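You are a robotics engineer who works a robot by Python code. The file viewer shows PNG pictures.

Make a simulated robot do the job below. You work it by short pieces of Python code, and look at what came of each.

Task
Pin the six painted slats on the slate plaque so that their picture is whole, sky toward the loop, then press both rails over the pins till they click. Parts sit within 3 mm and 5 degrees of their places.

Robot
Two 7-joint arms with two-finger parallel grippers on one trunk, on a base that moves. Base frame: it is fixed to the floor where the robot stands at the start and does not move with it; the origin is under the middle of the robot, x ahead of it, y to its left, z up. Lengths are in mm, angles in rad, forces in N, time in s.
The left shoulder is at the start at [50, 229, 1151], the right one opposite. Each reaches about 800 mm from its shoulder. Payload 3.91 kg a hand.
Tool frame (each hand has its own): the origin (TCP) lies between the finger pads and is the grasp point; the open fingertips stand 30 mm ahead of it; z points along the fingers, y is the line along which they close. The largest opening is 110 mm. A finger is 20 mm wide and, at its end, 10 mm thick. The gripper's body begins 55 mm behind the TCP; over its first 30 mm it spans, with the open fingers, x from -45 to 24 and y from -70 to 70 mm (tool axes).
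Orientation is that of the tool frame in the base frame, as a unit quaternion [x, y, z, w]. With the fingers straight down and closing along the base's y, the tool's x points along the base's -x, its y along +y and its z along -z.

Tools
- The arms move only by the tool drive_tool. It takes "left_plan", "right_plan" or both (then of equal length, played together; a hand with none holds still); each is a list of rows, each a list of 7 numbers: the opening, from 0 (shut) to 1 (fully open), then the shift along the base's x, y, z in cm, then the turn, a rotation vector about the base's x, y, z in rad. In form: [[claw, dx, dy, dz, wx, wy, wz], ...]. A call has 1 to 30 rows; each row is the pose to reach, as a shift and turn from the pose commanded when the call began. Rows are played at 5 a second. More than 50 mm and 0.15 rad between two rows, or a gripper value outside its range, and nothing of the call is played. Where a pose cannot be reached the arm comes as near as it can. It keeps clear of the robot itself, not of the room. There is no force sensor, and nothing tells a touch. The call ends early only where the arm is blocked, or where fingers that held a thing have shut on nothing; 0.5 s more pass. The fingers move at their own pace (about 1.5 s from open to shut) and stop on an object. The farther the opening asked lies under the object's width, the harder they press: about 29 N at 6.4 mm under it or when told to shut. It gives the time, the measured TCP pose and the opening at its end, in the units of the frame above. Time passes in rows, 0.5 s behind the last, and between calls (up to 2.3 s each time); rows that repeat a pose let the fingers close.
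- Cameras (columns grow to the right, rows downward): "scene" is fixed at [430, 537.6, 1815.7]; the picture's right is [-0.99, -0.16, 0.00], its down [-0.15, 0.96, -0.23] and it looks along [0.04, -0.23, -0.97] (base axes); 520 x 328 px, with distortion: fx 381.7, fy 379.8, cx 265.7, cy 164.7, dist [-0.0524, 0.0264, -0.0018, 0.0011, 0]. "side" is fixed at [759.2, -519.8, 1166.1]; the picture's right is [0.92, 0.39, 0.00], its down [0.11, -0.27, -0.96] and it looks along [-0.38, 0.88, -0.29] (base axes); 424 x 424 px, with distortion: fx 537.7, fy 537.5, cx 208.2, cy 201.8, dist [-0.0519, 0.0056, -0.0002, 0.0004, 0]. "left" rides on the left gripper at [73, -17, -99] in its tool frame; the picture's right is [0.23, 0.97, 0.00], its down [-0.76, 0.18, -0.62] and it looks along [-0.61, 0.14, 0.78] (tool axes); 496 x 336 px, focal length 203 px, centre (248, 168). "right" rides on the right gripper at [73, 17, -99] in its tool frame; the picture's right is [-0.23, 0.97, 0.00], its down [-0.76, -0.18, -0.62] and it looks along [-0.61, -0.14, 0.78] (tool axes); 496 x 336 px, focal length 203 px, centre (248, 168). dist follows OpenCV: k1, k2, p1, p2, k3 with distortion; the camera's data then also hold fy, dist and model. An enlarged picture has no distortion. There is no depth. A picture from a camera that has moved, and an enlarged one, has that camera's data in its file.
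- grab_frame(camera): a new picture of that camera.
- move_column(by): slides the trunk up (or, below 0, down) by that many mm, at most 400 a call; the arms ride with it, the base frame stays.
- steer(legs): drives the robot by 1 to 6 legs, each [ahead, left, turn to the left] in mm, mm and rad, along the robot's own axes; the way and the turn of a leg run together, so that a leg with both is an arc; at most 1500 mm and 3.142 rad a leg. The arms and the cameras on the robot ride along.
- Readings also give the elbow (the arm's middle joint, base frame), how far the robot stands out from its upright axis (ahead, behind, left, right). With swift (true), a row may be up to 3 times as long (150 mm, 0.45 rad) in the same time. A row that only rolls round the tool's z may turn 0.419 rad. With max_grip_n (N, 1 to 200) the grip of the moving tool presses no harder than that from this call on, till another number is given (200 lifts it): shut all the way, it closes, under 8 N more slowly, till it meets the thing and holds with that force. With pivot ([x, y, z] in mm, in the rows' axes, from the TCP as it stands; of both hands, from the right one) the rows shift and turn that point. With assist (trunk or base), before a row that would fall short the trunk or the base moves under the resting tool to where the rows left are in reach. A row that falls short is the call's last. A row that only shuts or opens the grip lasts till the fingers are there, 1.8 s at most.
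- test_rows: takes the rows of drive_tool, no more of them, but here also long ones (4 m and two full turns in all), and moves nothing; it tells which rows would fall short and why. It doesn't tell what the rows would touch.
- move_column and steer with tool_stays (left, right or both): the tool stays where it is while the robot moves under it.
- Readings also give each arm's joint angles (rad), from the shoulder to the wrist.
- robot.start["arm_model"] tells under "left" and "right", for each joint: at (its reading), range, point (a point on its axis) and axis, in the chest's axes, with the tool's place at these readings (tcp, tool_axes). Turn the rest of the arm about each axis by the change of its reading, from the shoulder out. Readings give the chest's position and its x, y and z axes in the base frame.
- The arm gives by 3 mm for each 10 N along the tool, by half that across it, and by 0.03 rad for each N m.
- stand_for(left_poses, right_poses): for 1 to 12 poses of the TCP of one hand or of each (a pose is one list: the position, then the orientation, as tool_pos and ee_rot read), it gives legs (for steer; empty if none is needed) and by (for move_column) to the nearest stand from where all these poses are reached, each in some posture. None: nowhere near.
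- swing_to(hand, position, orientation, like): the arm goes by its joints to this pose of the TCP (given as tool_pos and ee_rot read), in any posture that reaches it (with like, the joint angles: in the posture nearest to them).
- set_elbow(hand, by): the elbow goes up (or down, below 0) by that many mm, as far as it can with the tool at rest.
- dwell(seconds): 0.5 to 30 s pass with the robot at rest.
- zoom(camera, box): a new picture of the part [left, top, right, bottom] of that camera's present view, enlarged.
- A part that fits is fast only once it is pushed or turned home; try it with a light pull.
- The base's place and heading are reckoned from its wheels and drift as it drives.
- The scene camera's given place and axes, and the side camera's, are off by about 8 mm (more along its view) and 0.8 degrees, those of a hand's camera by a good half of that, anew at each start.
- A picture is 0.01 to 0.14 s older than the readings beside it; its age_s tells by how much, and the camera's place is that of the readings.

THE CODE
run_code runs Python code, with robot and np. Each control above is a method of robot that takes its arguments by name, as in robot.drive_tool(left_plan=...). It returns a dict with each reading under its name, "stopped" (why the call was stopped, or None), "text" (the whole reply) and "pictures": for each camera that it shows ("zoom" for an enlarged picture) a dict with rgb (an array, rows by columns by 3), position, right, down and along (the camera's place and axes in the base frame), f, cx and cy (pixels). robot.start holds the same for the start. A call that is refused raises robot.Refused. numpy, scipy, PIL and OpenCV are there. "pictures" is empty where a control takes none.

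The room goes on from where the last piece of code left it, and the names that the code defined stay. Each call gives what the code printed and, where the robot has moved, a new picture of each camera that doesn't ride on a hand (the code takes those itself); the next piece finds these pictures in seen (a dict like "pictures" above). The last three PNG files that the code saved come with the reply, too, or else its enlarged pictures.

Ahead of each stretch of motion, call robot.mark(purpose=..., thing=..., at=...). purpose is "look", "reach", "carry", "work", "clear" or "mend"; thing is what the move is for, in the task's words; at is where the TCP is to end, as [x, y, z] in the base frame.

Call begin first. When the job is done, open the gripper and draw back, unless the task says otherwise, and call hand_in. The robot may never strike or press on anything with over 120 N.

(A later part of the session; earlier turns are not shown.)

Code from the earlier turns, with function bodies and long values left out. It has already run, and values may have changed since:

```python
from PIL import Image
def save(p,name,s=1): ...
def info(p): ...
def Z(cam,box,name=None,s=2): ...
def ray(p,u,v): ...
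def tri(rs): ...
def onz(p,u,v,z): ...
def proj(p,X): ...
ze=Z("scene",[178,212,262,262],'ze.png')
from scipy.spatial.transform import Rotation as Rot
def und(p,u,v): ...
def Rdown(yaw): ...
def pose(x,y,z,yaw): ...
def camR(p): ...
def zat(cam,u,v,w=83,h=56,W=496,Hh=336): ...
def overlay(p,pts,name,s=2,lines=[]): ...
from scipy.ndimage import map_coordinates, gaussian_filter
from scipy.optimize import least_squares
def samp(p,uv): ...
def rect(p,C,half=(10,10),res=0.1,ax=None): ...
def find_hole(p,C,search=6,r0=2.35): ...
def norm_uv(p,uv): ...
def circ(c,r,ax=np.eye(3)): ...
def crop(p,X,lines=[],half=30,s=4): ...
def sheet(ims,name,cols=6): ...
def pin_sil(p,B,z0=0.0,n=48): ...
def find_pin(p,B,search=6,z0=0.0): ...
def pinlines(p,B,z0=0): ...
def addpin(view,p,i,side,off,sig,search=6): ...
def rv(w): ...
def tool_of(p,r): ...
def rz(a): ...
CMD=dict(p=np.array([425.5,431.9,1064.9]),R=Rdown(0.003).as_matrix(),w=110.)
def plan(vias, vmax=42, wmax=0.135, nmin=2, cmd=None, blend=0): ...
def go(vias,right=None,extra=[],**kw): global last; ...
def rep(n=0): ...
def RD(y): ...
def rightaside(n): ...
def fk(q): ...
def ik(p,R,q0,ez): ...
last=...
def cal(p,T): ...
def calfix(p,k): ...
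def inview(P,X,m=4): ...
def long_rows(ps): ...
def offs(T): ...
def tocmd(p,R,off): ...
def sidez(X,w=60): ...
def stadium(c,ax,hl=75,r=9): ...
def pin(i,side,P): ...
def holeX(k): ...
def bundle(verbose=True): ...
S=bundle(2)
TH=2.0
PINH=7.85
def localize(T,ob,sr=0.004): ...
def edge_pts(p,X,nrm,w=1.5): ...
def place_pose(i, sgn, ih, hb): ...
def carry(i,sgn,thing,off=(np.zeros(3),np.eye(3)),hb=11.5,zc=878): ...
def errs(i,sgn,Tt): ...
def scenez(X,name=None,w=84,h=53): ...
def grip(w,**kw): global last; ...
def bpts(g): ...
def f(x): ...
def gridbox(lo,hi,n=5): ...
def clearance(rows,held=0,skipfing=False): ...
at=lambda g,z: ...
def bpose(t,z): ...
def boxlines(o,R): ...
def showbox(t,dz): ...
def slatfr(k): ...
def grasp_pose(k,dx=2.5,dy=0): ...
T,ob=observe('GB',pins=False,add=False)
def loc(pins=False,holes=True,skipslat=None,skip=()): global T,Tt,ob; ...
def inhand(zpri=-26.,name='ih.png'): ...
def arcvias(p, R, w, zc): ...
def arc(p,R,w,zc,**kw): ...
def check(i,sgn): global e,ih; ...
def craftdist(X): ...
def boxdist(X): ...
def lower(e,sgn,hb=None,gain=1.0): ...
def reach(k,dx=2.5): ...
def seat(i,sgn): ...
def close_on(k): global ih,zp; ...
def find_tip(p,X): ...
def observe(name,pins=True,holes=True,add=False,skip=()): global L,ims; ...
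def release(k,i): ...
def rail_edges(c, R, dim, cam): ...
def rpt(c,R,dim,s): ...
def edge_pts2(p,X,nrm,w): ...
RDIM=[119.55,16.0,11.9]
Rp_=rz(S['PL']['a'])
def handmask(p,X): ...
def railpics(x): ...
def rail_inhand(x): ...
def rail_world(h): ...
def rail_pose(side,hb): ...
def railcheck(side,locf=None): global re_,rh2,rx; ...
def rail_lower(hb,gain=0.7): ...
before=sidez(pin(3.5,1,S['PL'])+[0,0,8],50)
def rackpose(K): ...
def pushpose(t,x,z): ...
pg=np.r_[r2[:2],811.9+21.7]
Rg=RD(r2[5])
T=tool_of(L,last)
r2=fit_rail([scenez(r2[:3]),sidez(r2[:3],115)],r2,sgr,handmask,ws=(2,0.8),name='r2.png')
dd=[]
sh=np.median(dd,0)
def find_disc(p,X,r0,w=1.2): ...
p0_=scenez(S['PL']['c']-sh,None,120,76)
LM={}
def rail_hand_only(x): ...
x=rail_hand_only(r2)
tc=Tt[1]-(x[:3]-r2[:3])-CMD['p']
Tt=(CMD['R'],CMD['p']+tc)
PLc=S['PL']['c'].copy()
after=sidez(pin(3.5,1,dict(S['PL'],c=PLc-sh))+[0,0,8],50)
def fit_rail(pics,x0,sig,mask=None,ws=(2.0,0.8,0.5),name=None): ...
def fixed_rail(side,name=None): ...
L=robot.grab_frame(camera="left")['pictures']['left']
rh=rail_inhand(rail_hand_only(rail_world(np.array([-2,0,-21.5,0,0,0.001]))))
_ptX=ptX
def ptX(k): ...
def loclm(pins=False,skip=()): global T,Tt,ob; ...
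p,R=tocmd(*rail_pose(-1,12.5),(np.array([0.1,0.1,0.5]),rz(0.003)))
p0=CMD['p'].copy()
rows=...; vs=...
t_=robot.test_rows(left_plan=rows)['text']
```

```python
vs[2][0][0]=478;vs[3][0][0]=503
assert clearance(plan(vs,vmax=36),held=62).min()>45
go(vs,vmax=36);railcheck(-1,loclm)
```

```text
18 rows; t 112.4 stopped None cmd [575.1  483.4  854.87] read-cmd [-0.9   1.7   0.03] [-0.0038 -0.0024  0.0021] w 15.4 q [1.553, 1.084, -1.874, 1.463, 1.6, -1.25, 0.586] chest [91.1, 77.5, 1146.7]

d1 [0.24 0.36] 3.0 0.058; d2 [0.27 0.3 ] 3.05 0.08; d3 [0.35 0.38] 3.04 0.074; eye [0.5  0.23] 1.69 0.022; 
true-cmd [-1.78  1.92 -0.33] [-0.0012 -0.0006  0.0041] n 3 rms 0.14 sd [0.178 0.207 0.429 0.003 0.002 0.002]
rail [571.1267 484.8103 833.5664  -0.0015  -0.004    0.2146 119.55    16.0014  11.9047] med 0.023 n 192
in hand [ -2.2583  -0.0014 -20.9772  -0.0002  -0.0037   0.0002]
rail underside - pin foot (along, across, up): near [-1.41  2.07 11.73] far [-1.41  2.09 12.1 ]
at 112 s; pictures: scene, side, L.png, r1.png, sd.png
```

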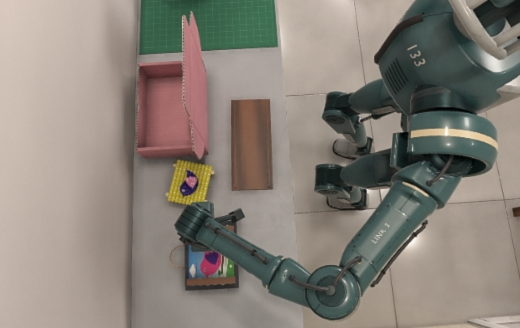

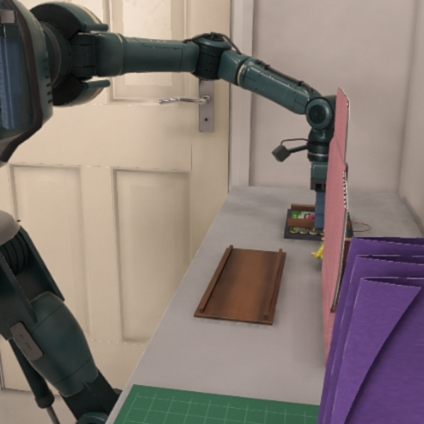

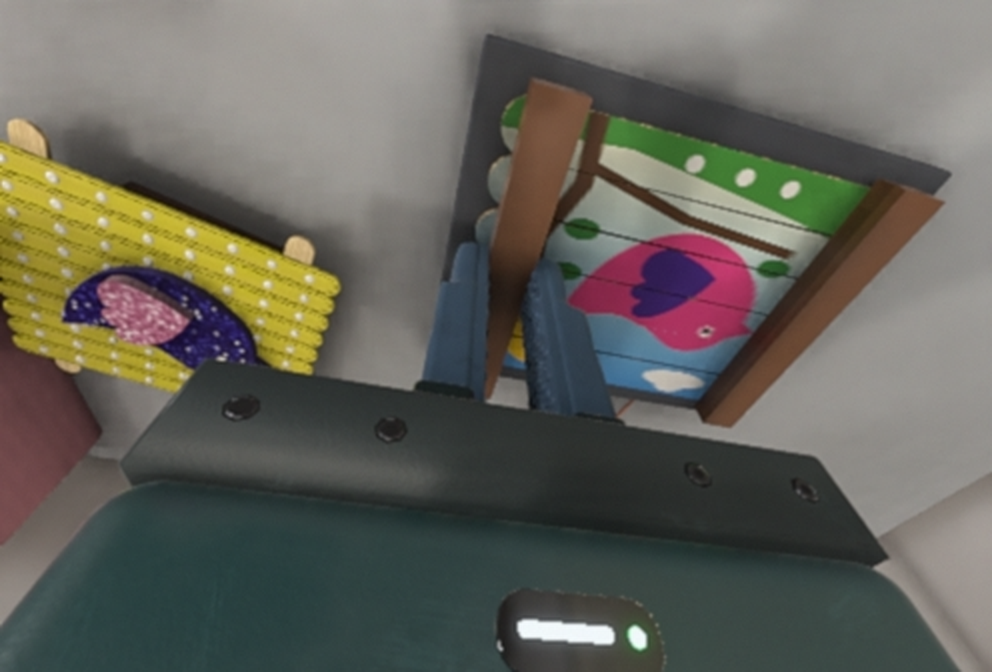

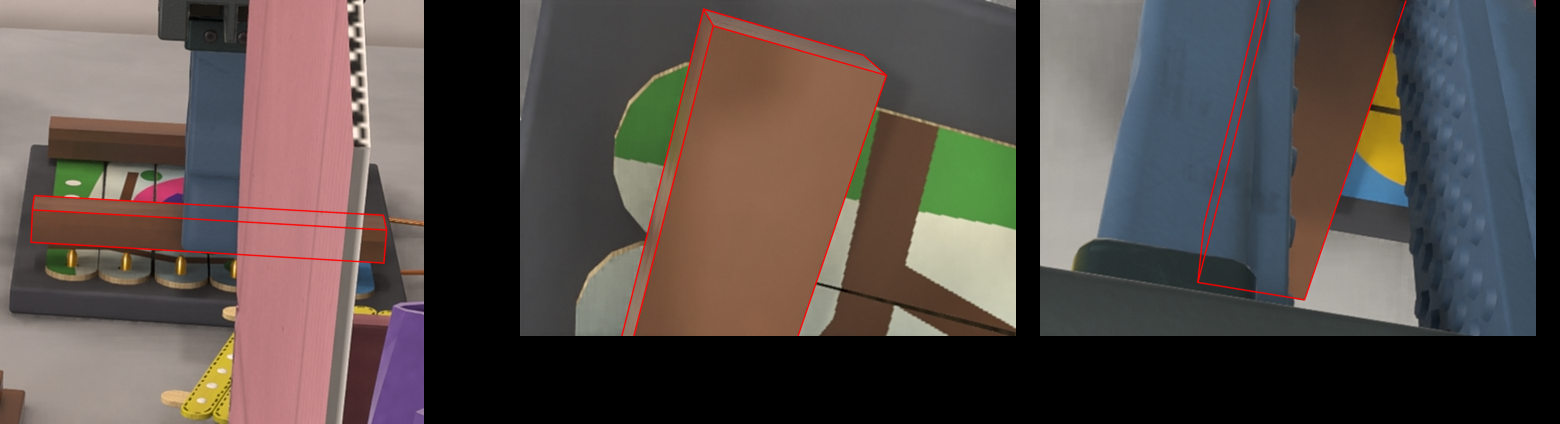

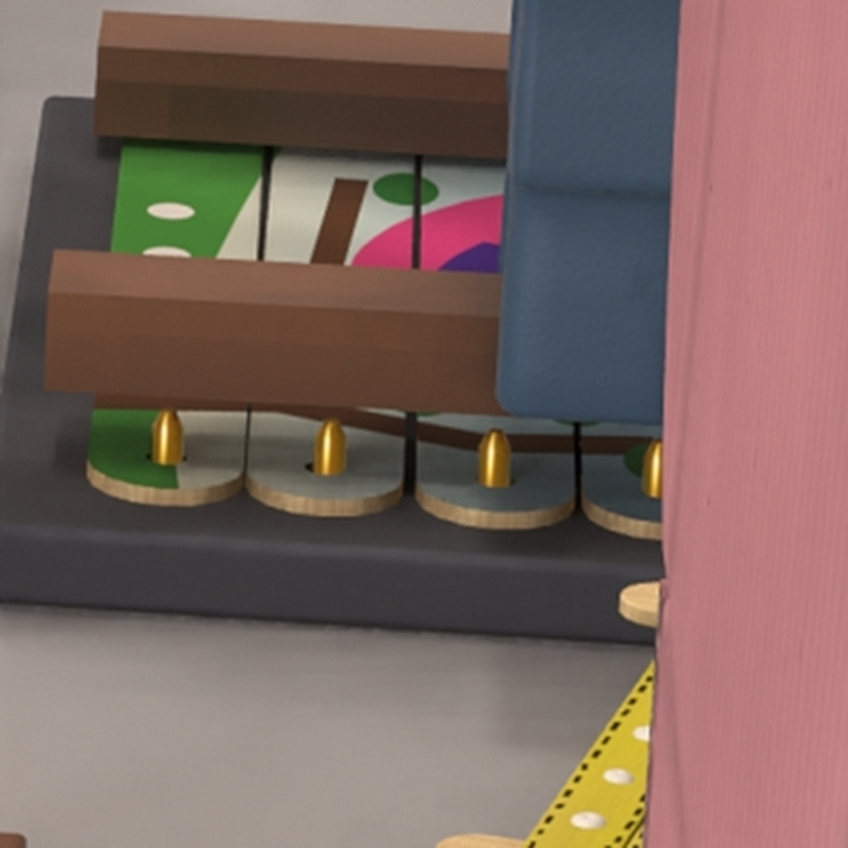

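```python
rh=np.r_[rh2[:2],-21.1,0,-0.002,0.0006]
rail_lower(9.7,0.7);railcheck(-1,loclm)
if abs(re_[:,:2]).max()<1.1:
    rail_lower(2.5,0.7);railcheck(-1,loclm)
```

```text
corr [ 1.28 -1.21 -2.21] -8.514561819307237e-05
2 rows; t 113.1 stopped None cmd [576.38 482.18 852.66] read-cmd [ 0.52  1.42 -0.56] [-0.0016 -0.0042  0.0062] w 15.4 q [1.548, 1.072, -1.874, 1.452, 1.6, -1.246, 0.588] chest [91.3, 77.6, 1146.7]

d1 [ 0.92 -0.43] 2.99 0.065; d2 [ 0.98 -0.57] 3.03 0.083; d3 [ 1.06 -0.61] 3.02 0.075; eye [ 0.89 -0.82] 1.68 0.033; 
true-cmd [-0.76  0.85  0.26] [-0.0006 -0.0013  0.0051] n 3 rms 0.13 sd [0.179 0.207 0.435 0.003 0.002 0.002]
rail [573.4785 482.5671 831.8139  -0.0011  -0.0051   0.2154 119.55    16.0015  11.9024] med 0.034 n 193
in hand [ -2.2182   0.0206 -21.1094  -0.0003  -0.004    0.    ]
rail underside - pin foot (along, across, up): near [ 0.42 -0.65  9.92] far [ 0.42 -0.57 10.4 ]
corr [-0.38  0.35 -7.66] -0.0006156508919419893
4 rows; t 114.2 stopped None cmd [576.   482.54 845.  ] read-cmd [-0.4   0.96  0.3 ] [ 0.0002 -0.002   0.0068] w 15.4 q [1.532, 1.068, -1.874, 1.447, 1.595, -1.23, 0.59] chest [90.8, 77.4, 1146.8]

d1 [ 0.3 -0.7] 2.98 0.057; d2 [ 0.38 -0.93] 3.02 0.088; d3 [ 0.5  -1.02] 3.01 0.083; eye [ 0.08 -1.36] 1.68 0.026; 
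true-cmd [-1.23  0.74  0.72] [ 0.0004 -0.0013  0.0057] n 2 rms 0.07 sd [0.168 0.249 0.529 0.003 0.003 0.002]
rail [572.5944 482.7738 824.9463  -0.0004  -0.0041   0.2155 119.55    15.9993  11.9039] med 0.034 n 189
in hand [ -2.2567  -0.0234 -20.777   -0.0005  -0.0028   0.0001]
rail underside - pin foot (along, across, up): near [-0.41 -0.25  3.1 ] far [-0.41 -0.16  3.48]
at 114 s; pictures: scene, side, L.png, r1.png, sd.png
```

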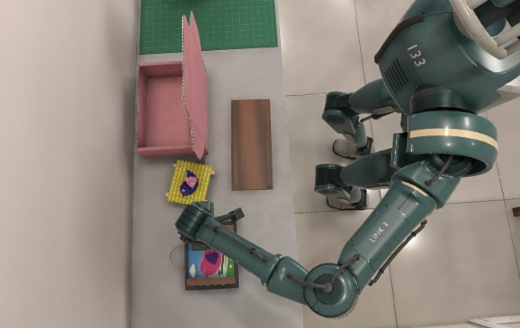

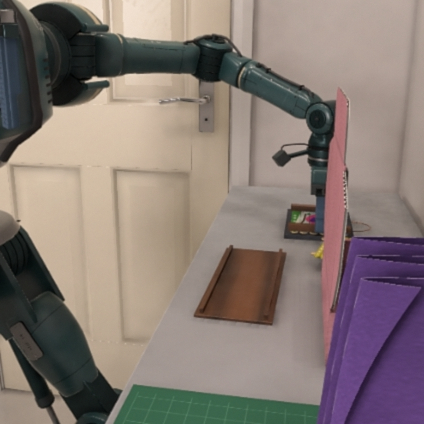

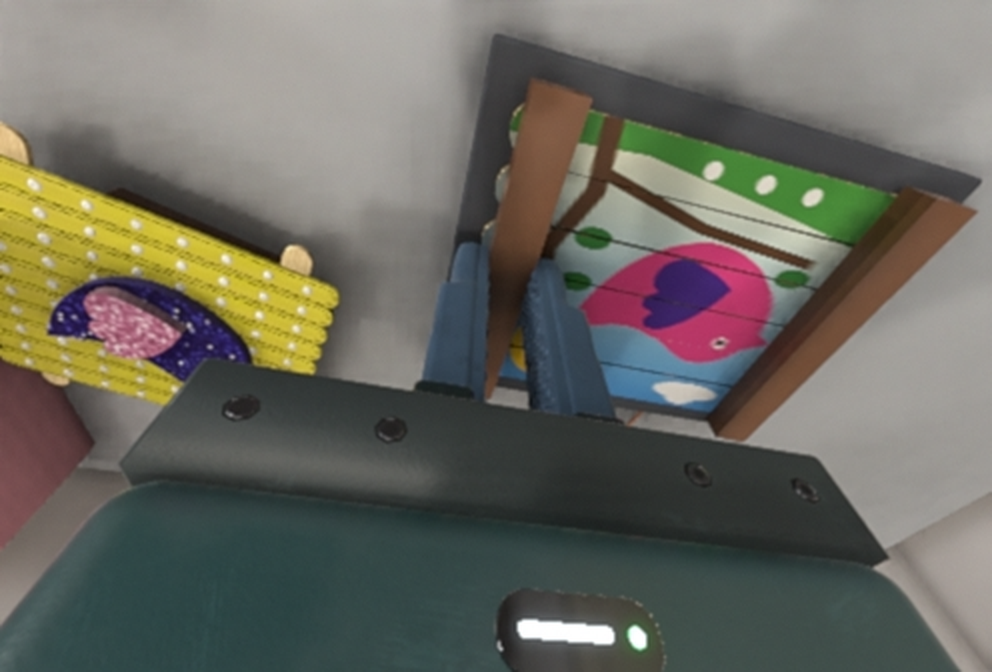

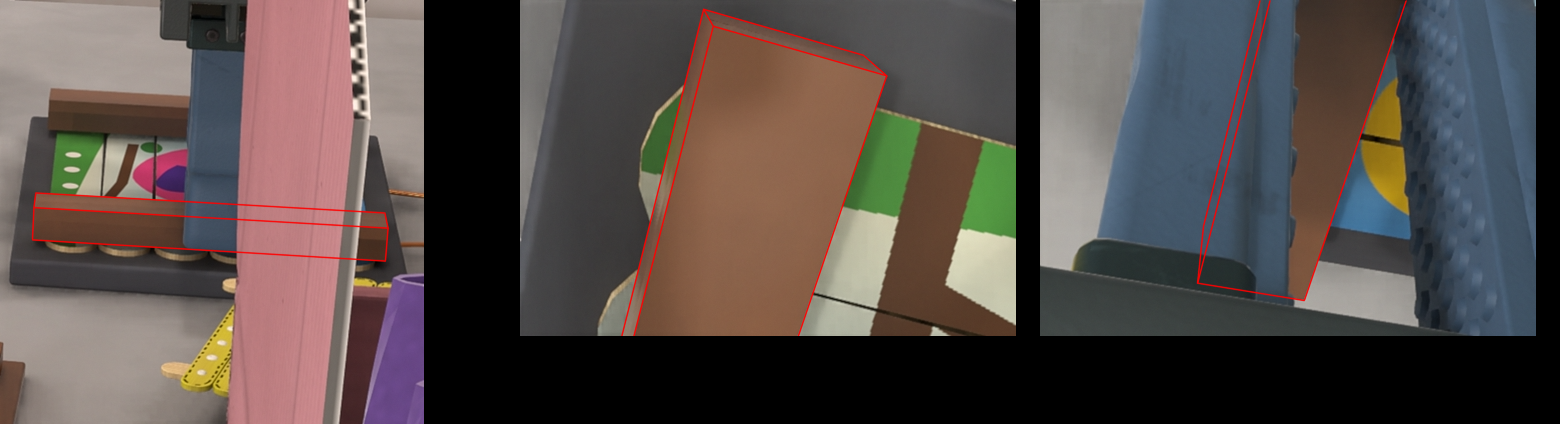

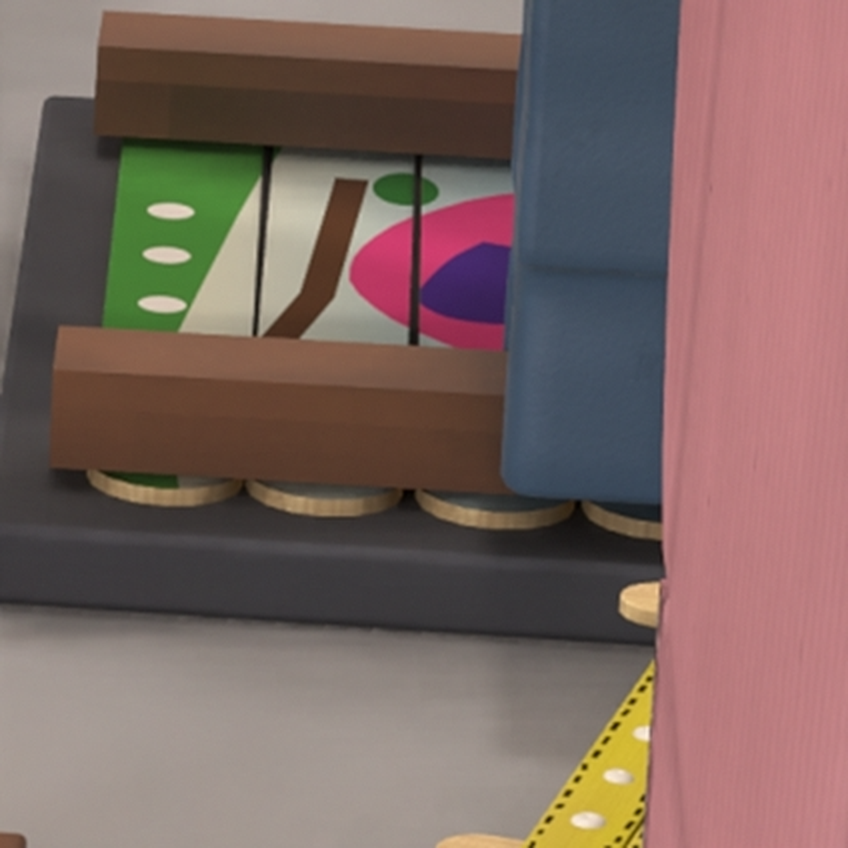

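```python
pp=CMD['p']+Rp_@[0.3,0.1,0]
robot.mark(purpose="work",thing="second rail",at=(pp-[0,0,0.5]).tolist())
go([(pp-[0,0,11],CMD['R'],0)],vmax=3.5);railcheck(-1,loclm)
before=sidez(pin(3.5,-1,S['PL'])+[0,0,8],50);zs_=rx[2]+21.0;print(zs_,Tt[1])
```

```text
5 rows; t 115.3 stopped None cmd [576.27 482.7  834.  ] read-cmd [-0.17 -0.3  10.3 ] [ 0.0024 -0.0038  0.0048] w 15.2 q [1.524, 1.061, -1.871, 1.435, 1.593, -1.229, 0.586] chest [88.3, 75.1, 1146.9]

d1 [ 0.97 -1.8 ] 2.97 0.051; d2 [ 1.1  -2.06] 3.02 0.09; d3 [ 1.26 -2.16] 3.0 0.078; eye [ 0.83 -2.7 ] 1.67 0.019; 
true-cmd [-1.15  0.71 10.97] [ 0.002  -0.0009  0.0085] n 3 rms 0.16 sd [0.16  0.201 0.44  0.003 0.002 0.002]
rail [572.9195 483.0033 823.9983   0.001    0.0019   0.2171 119.55    16.0015  11.9027] med 0.041 n 188
in hand [ -2.2695   0.0435 -20.9769  -0.0008   0.0033  -0.0011]
rail underside - pin foot (along, across, up): near [-0.12 -0.16  2.43] far [-0.12  0.08  2.25]
844.998280491321 [575.1249 483.4091 844.9781]
at 115 s; pictures: scene, side, L.png, r1.png, sd.png
```

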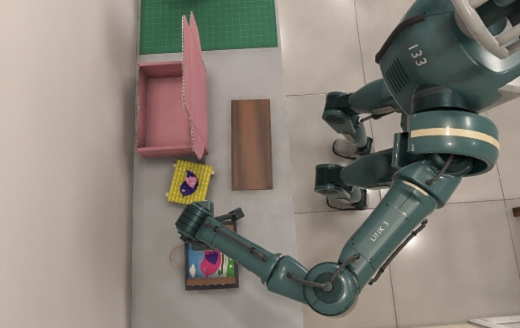

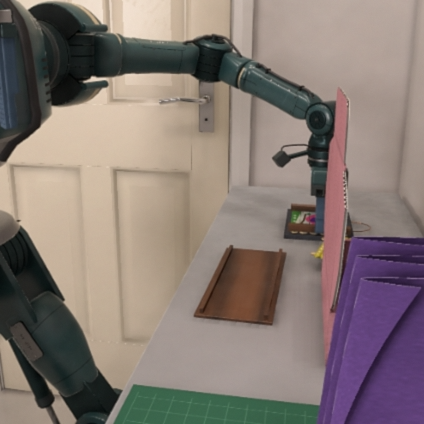

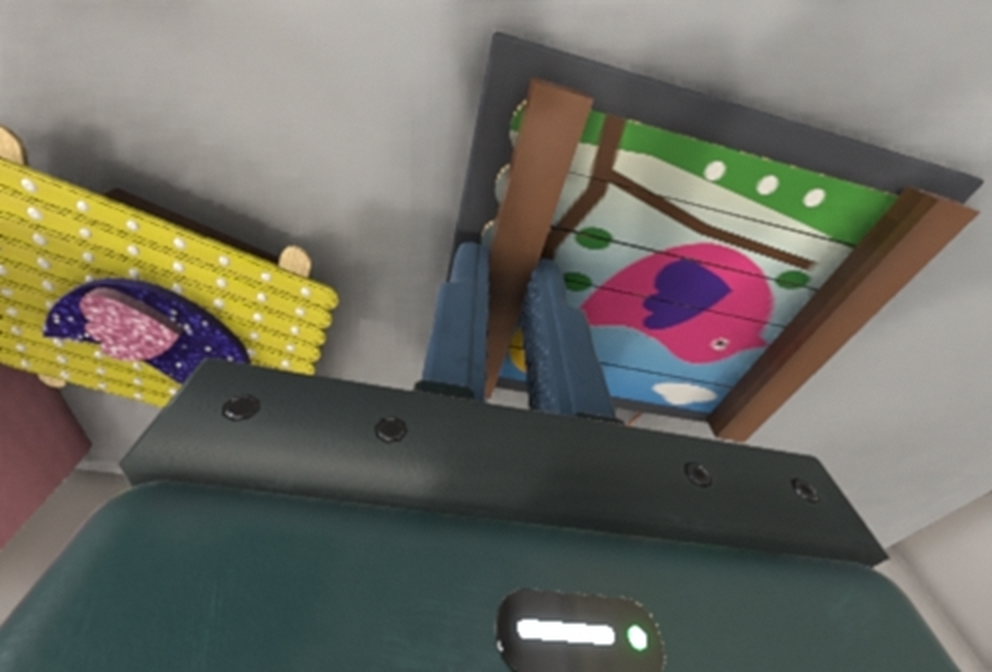

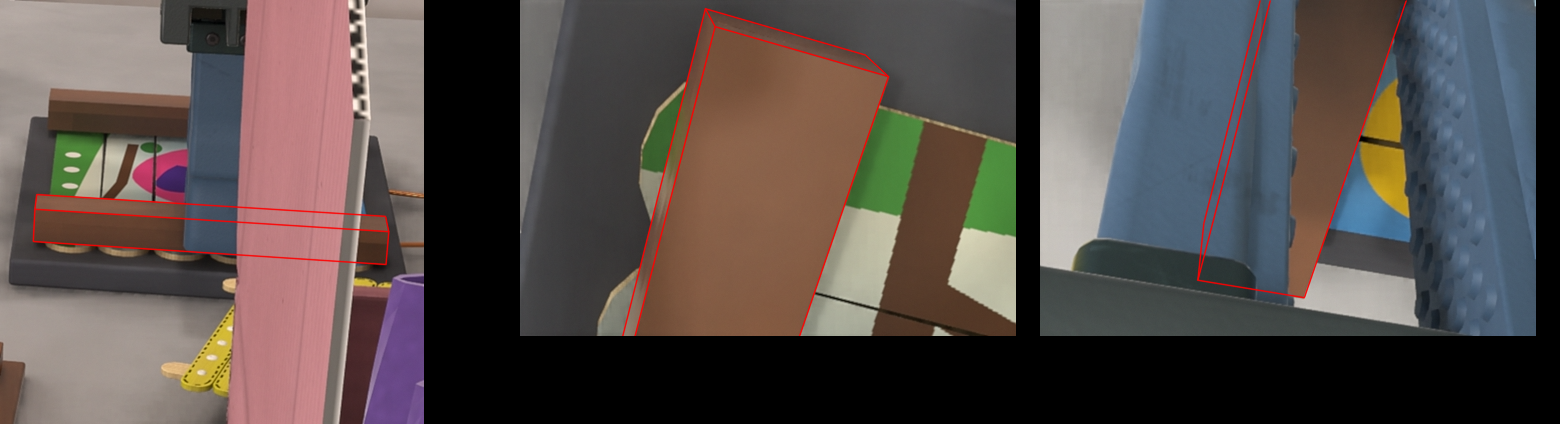

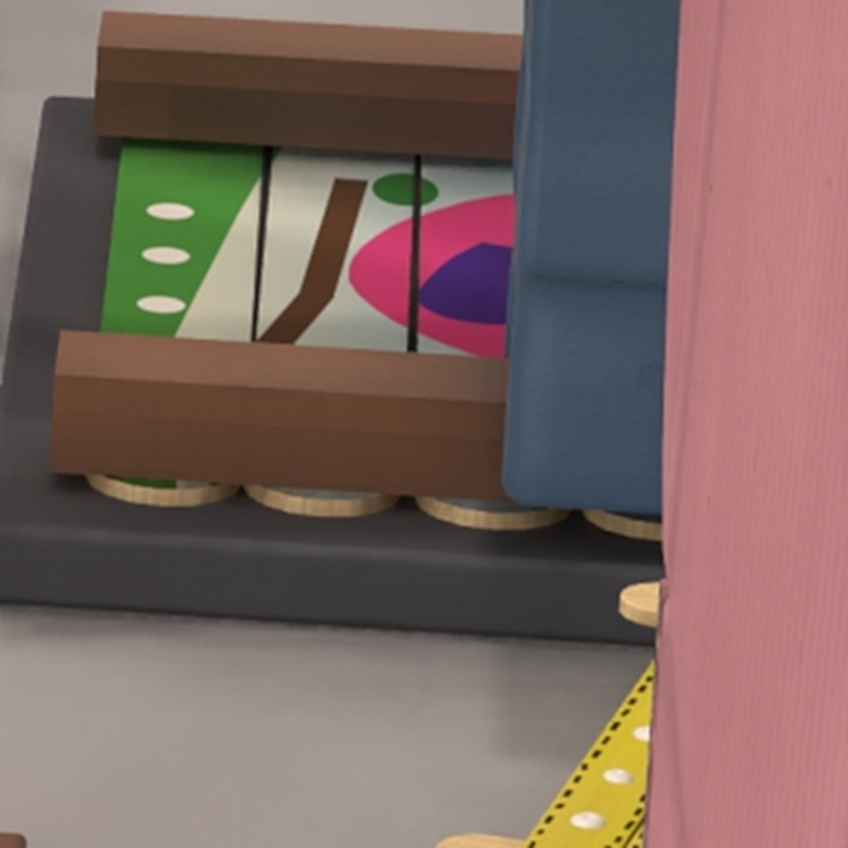

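```python
def cmp(side,name='cmp.png'):
    after=sidez(pin(3.5,side,S['PL'])+[0,0,8],50);r_=slice(40,324) if side<0 else slice(140,424)
    Image.fromarray(np.hstack([before['rgb'][r_,:260],after['rgb'][r_,:260]])).resize((1560,852),Image.BICUBIC).save(name)
go([(at(pp,zs_+3.6),CMD['R'],0)],vmax=5);railcheck(-1,loclm);cmp(-1)
```

```text
5 rows; t 116.7 stopped None cmd [576.27 482.7  848.6 ] read-cmd [ 0.93  0.   -1.3 ] [-0.0018 -0.0022  0.0028] w 15.1 q [1.529, 1.066, -1.864, 1.443, 1.595, -1.239, 0.586] chest [89.6, 76.5, 1146.7]

d1 [ 1.1  -1.02] 2.99 0.053; d2 [ 1.11 -1.17] 3.03 0.084; d3 [ 1.18 -1.2 ] 3.02 0.076; eye [ 1.   -1.35] 1.69 0.029; 
true-cmd [-0.27  0.02 -1.11] [-0.0006 -0.0007  0.0032] n 3 rms 0.13 sd [0.165 0.2   0.426 0.003 0.002 0.002]
rail [573.6741 482.2317 827.2151  -0.0018   0.0013   0.2119 119.55    16.0014  11.9039] med 0.035 n 187
in hand [ -2.3899   0.0294 -20.2739  -0.0011   0.0019  -0.001 ]
rail underside - pin foot (along, across, up): near [ 0.46 -0.86  5.62] far [ 0.46 -1.11  5.5 ]
at 117 s; pictures: scene, side, r1.png, sd.png, cmp.png
```

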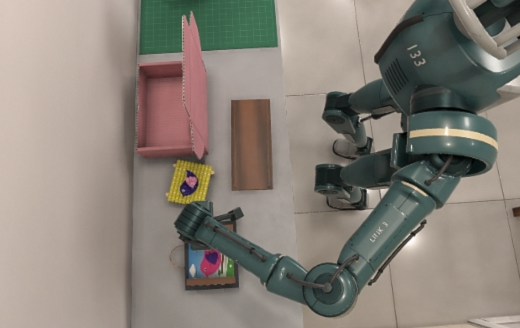

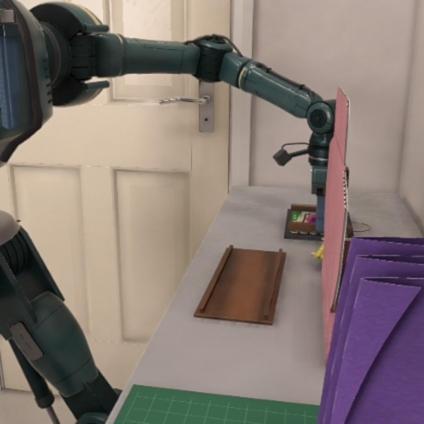

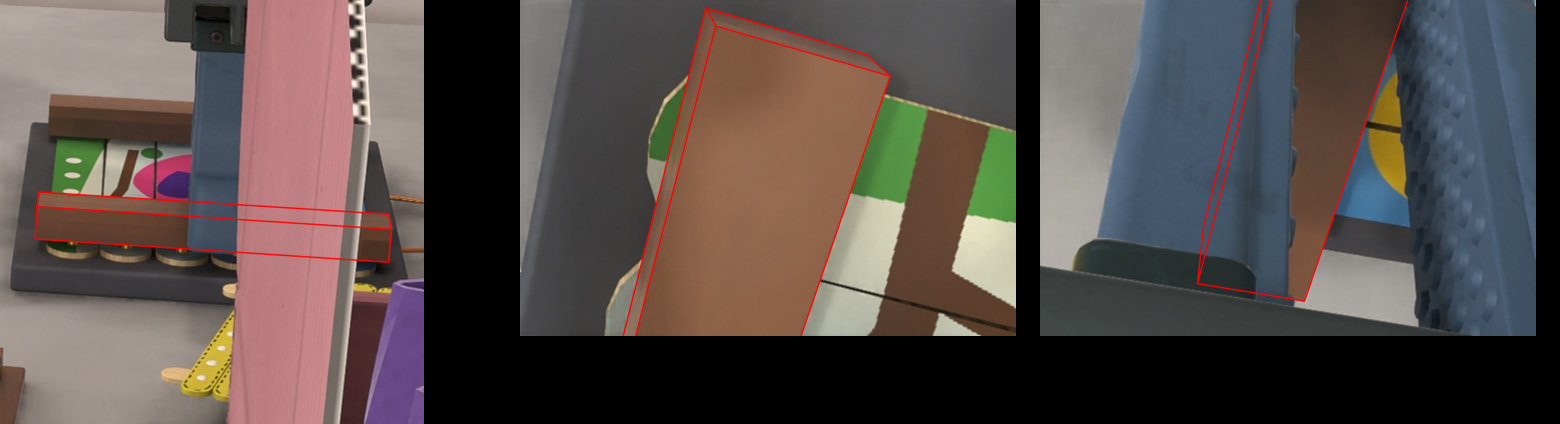

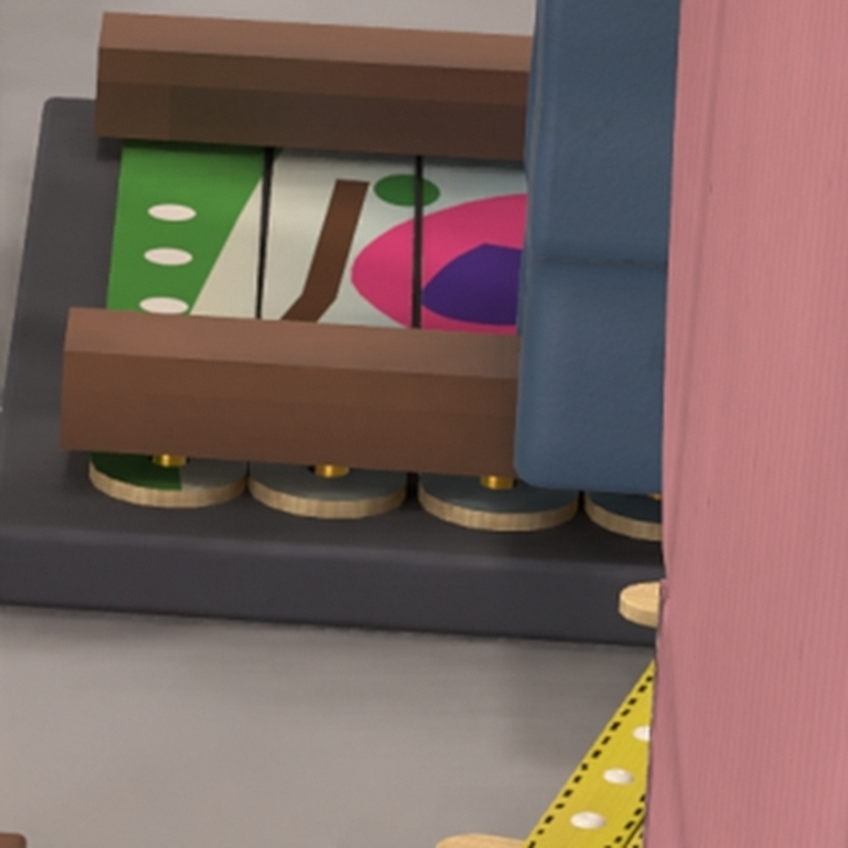

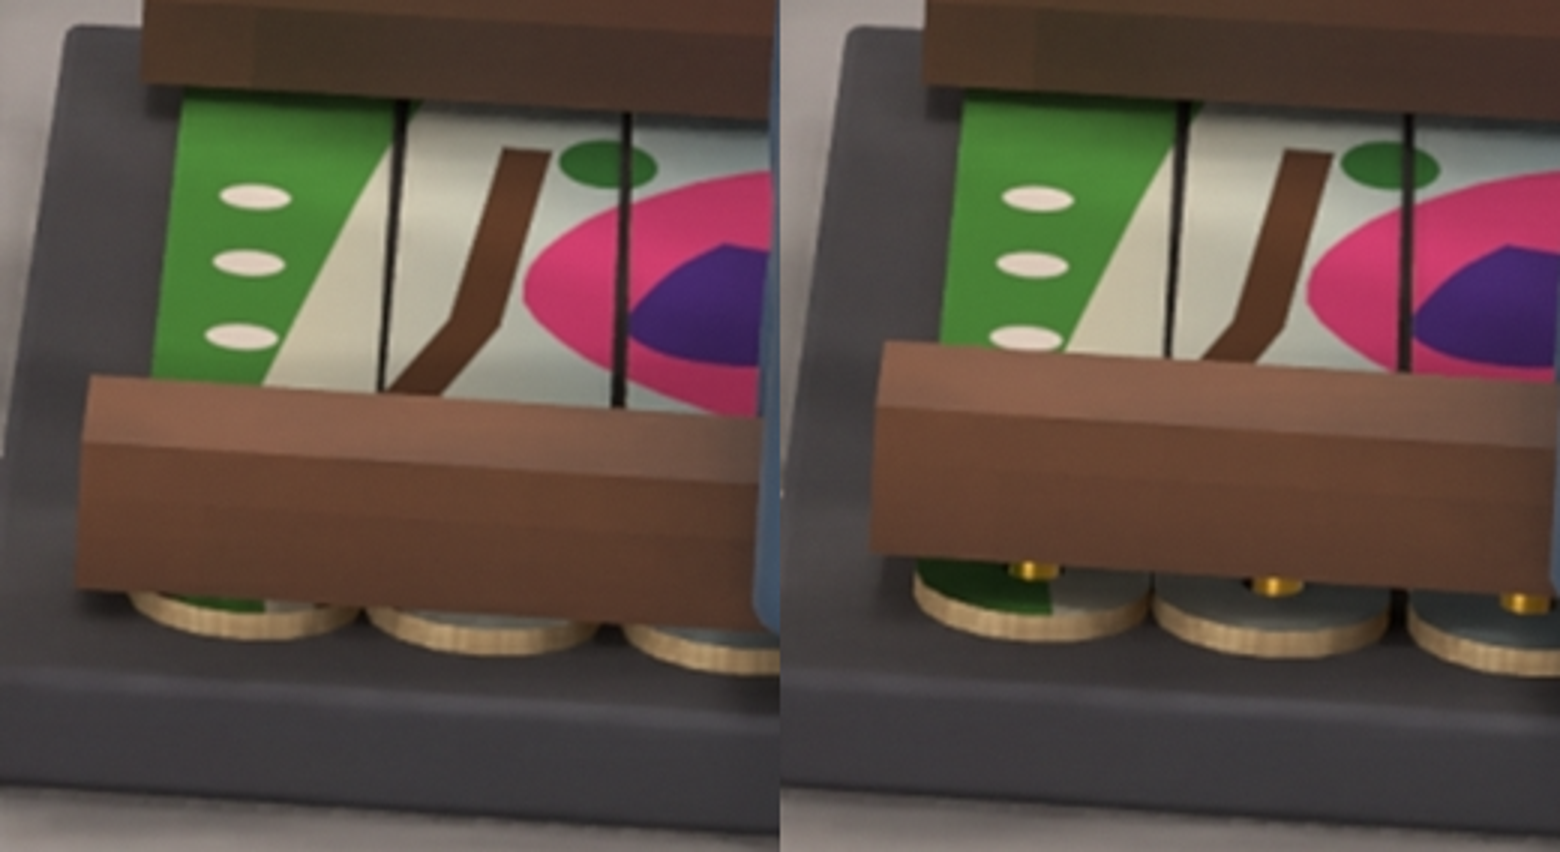

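```python
robot.mark(purpose="mend",thing="second rail",at=at(pp,zs_).tolist())
go([(CMD['p']+Rp_@[-0.2,0.4,6.5],CMD['R'],0)],vmax=5)
def update_plaque():
    # shift of the plaque, from the painted dots and the eye in the scene camera
    d=[]
    for k,(X,r_) in LM.items():
        c,rr,e_=find_disc(scenez(X),X,r_,0.8)
        if abs(rr-r_)<0.12 and e_<0.1: d.append(c-X);print(k,(c-X).round(2),end='; ')
    if d:
        d=np.mean(d,0);S['PL']=dict(S['PL'],c=S['PL']['c']+d)
        for k in LM: LM[k]=(LM[k][0]+d,LM[k][1])
    print('plaque shift',d)
update_plaque();railcheck(-1,loclm)
```

```text
3 rows; t 117.6 stopped None cmd [575.99 483.05 855.1 ] read-cmd [-0.49  0.85 -1.  ] [-0.0018 -0.0022  0.0028] w 15.1 q [1.541, 1.075, -1.857, 1.454, 1.595, -1.258, 0.588] chest [89.6, 76.6, 1146.7]
d3 [ 0.29 -0.47  0.  ]; eye [ 0.26 -0.37  0.  ]; plaque shift [ 0.2712 -0.4214  0.    ]

d1 [-0.41  0.01] 2.99 0.056; d2 [-0.39 -0.1 ] 3.04 0.091; d3 [-0.33 -0.1 ] 3.03 0.081; eye [-0.4  -0.23] 1.69 0.026; 
true-cmd [-0.31  0.13 -0.21] [-0.0004 -0.0011  0.0034] n 2 rms 0.04 sd [0.19  0.245 0.519 0.003 0.003 0.002]
rail [573.3584 482.6724 834.6908  -0.0019   0.0021   0.2122 119.55    16.0004  11.9023] med 0.037 n 190
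in hand [ -2.3974   0.0083 -20.1921  -0.0013   0.0031  -0.0009]
rail underside - pin foot (along, across, up): near [ 0.06  0.09 13.14] far [ 0.06 -0.13 12.94]
at 118 s; pictures: scene, side, L.png, r1.png, sd.png
```

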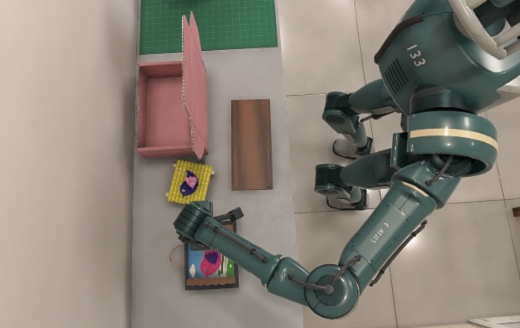

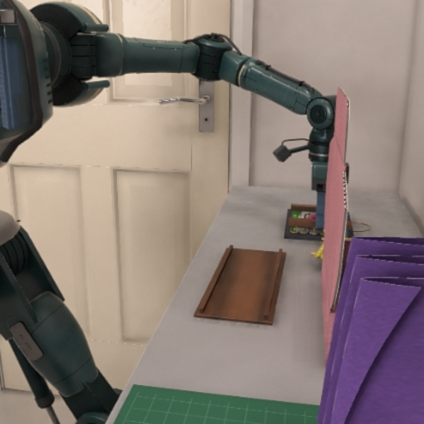

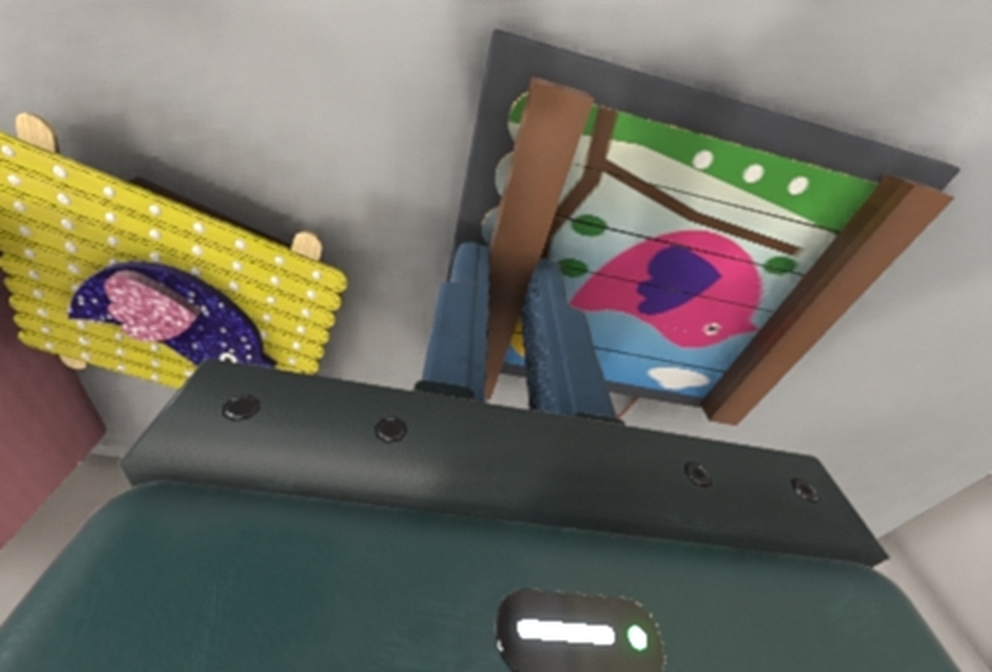

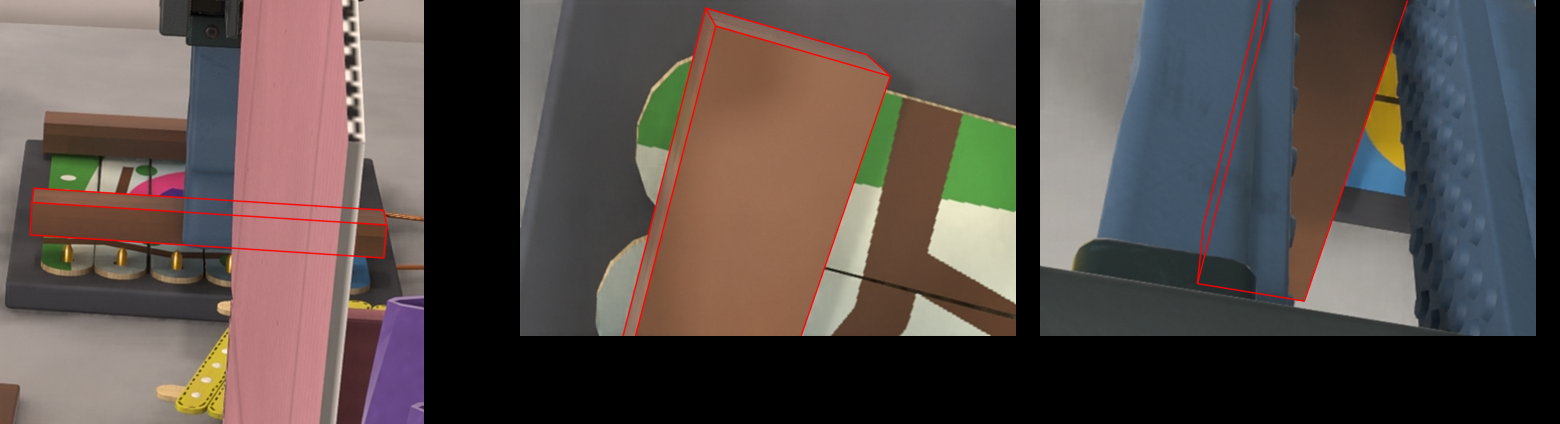

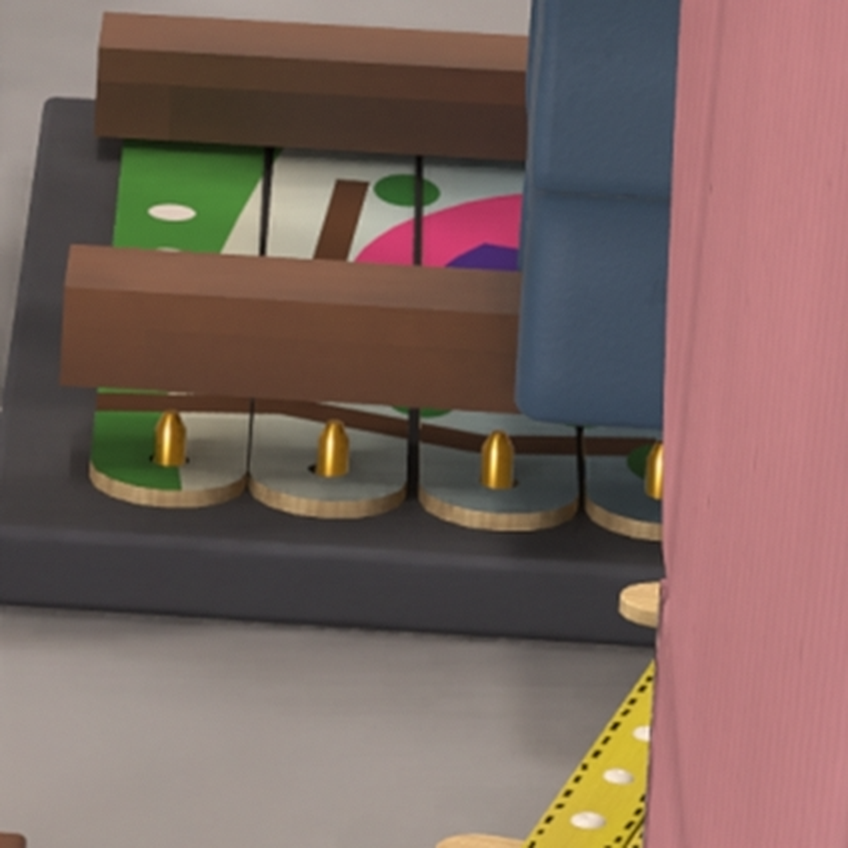

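```python
rh=rh2.copy();pp=CMD['p'].copy();zs_=823.9-rh[2]
robot.mark(purpose="work",thing="second rail",at=at(pp,zs_).tolist())
go([(at(pp,zs_+0.5),CMD['R'],0)],vmax=4);railcheck(-1,loclm)
assert re_[:,2].max()<4.5
go([(at(pp,zs_-8.5),CMD['R'],0)],vmax=3.5);railcheck(-1,loclm);cmp(-1)
```

```text
5 rows; t 118.8 stopped None cmd [575.99 483.05 844.59] read-cmd [1.01 1.05 1.11] [ 0.0002 -0.002   0.0028] w 15.1 q [1.52, 1.066, -1.859, 1.442, 1.59, -1.236, 0.586] chest [89.4, 76.5, 1146.8]

d1 [ 0.6  -0.19] 3.0 0.065; d2 [ 0.61 -0.22] 3.05 0.078; d3 [ 0.66 -0.14] 3.03 0.078; eye [ 0.81 -0.3 ] 1.69 0.028; 
true-cmd [-0.17 -0.05  0.57] [-0.0001 -0.0005  0.0036] n 4 rms 0.21 sd [0.156 0.195 0.409 0.003 0.002 0.002]
rail [573.4831 482.4692 825.1503  -0.002   -0.0001   0.2119 119.55    16.0006  11.9037] med 0.036 n 188
in hand [ -2.4046  -0.018  -20.0139  -0.0018   0.0004  -0.0014]
rail underside - pin foot (along, across, up): near [ 0.17 -0.12  3.49] far [ 0.17 -0.37  3.5 ]
5 rows; t 120.0 stopped None cmd [575.99 483.05 835.59] read-cmd [-0.09  0.75  8.41] [ 0.0002 -0.002   0.0048] w 15.1 q [1.513, 1.063, -1.855, 1.435, 1.588, -1.234, 0.585] chest [88.2, 75.5, 1147.2]

d1 [0.03 0.24] 2.99 0.056; d2 [0.04 0.08] 3.03 0.086; d3 [0.11 0.07] 3.02 0.092; eye [-0.02 -0.09] 1.69 0.025; 
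true-cmd [-0.42  0.02  8.74] [ 0.0002 -0.0013  0.0045] n 2 rms 0.05 sd [0.164 0.245 0.508 0.003 0.003 0.002]
rail [573.2569 482.6143 824.016   -0.0015   0.       0.2132 119.55    16.0016  11.903 ] med 0.034 n 187
in hand [ -2.3838   0.0557 -20.3156  -0.0015   0.0014  -0.0009]
rail underside - pin foot (along, across, up): near [-0.02  0.01  2.36] far [-0.02 -0.11  2.36]
at 120 s; pictures: scene, side, r1.png, sd.png, cmp.png
```

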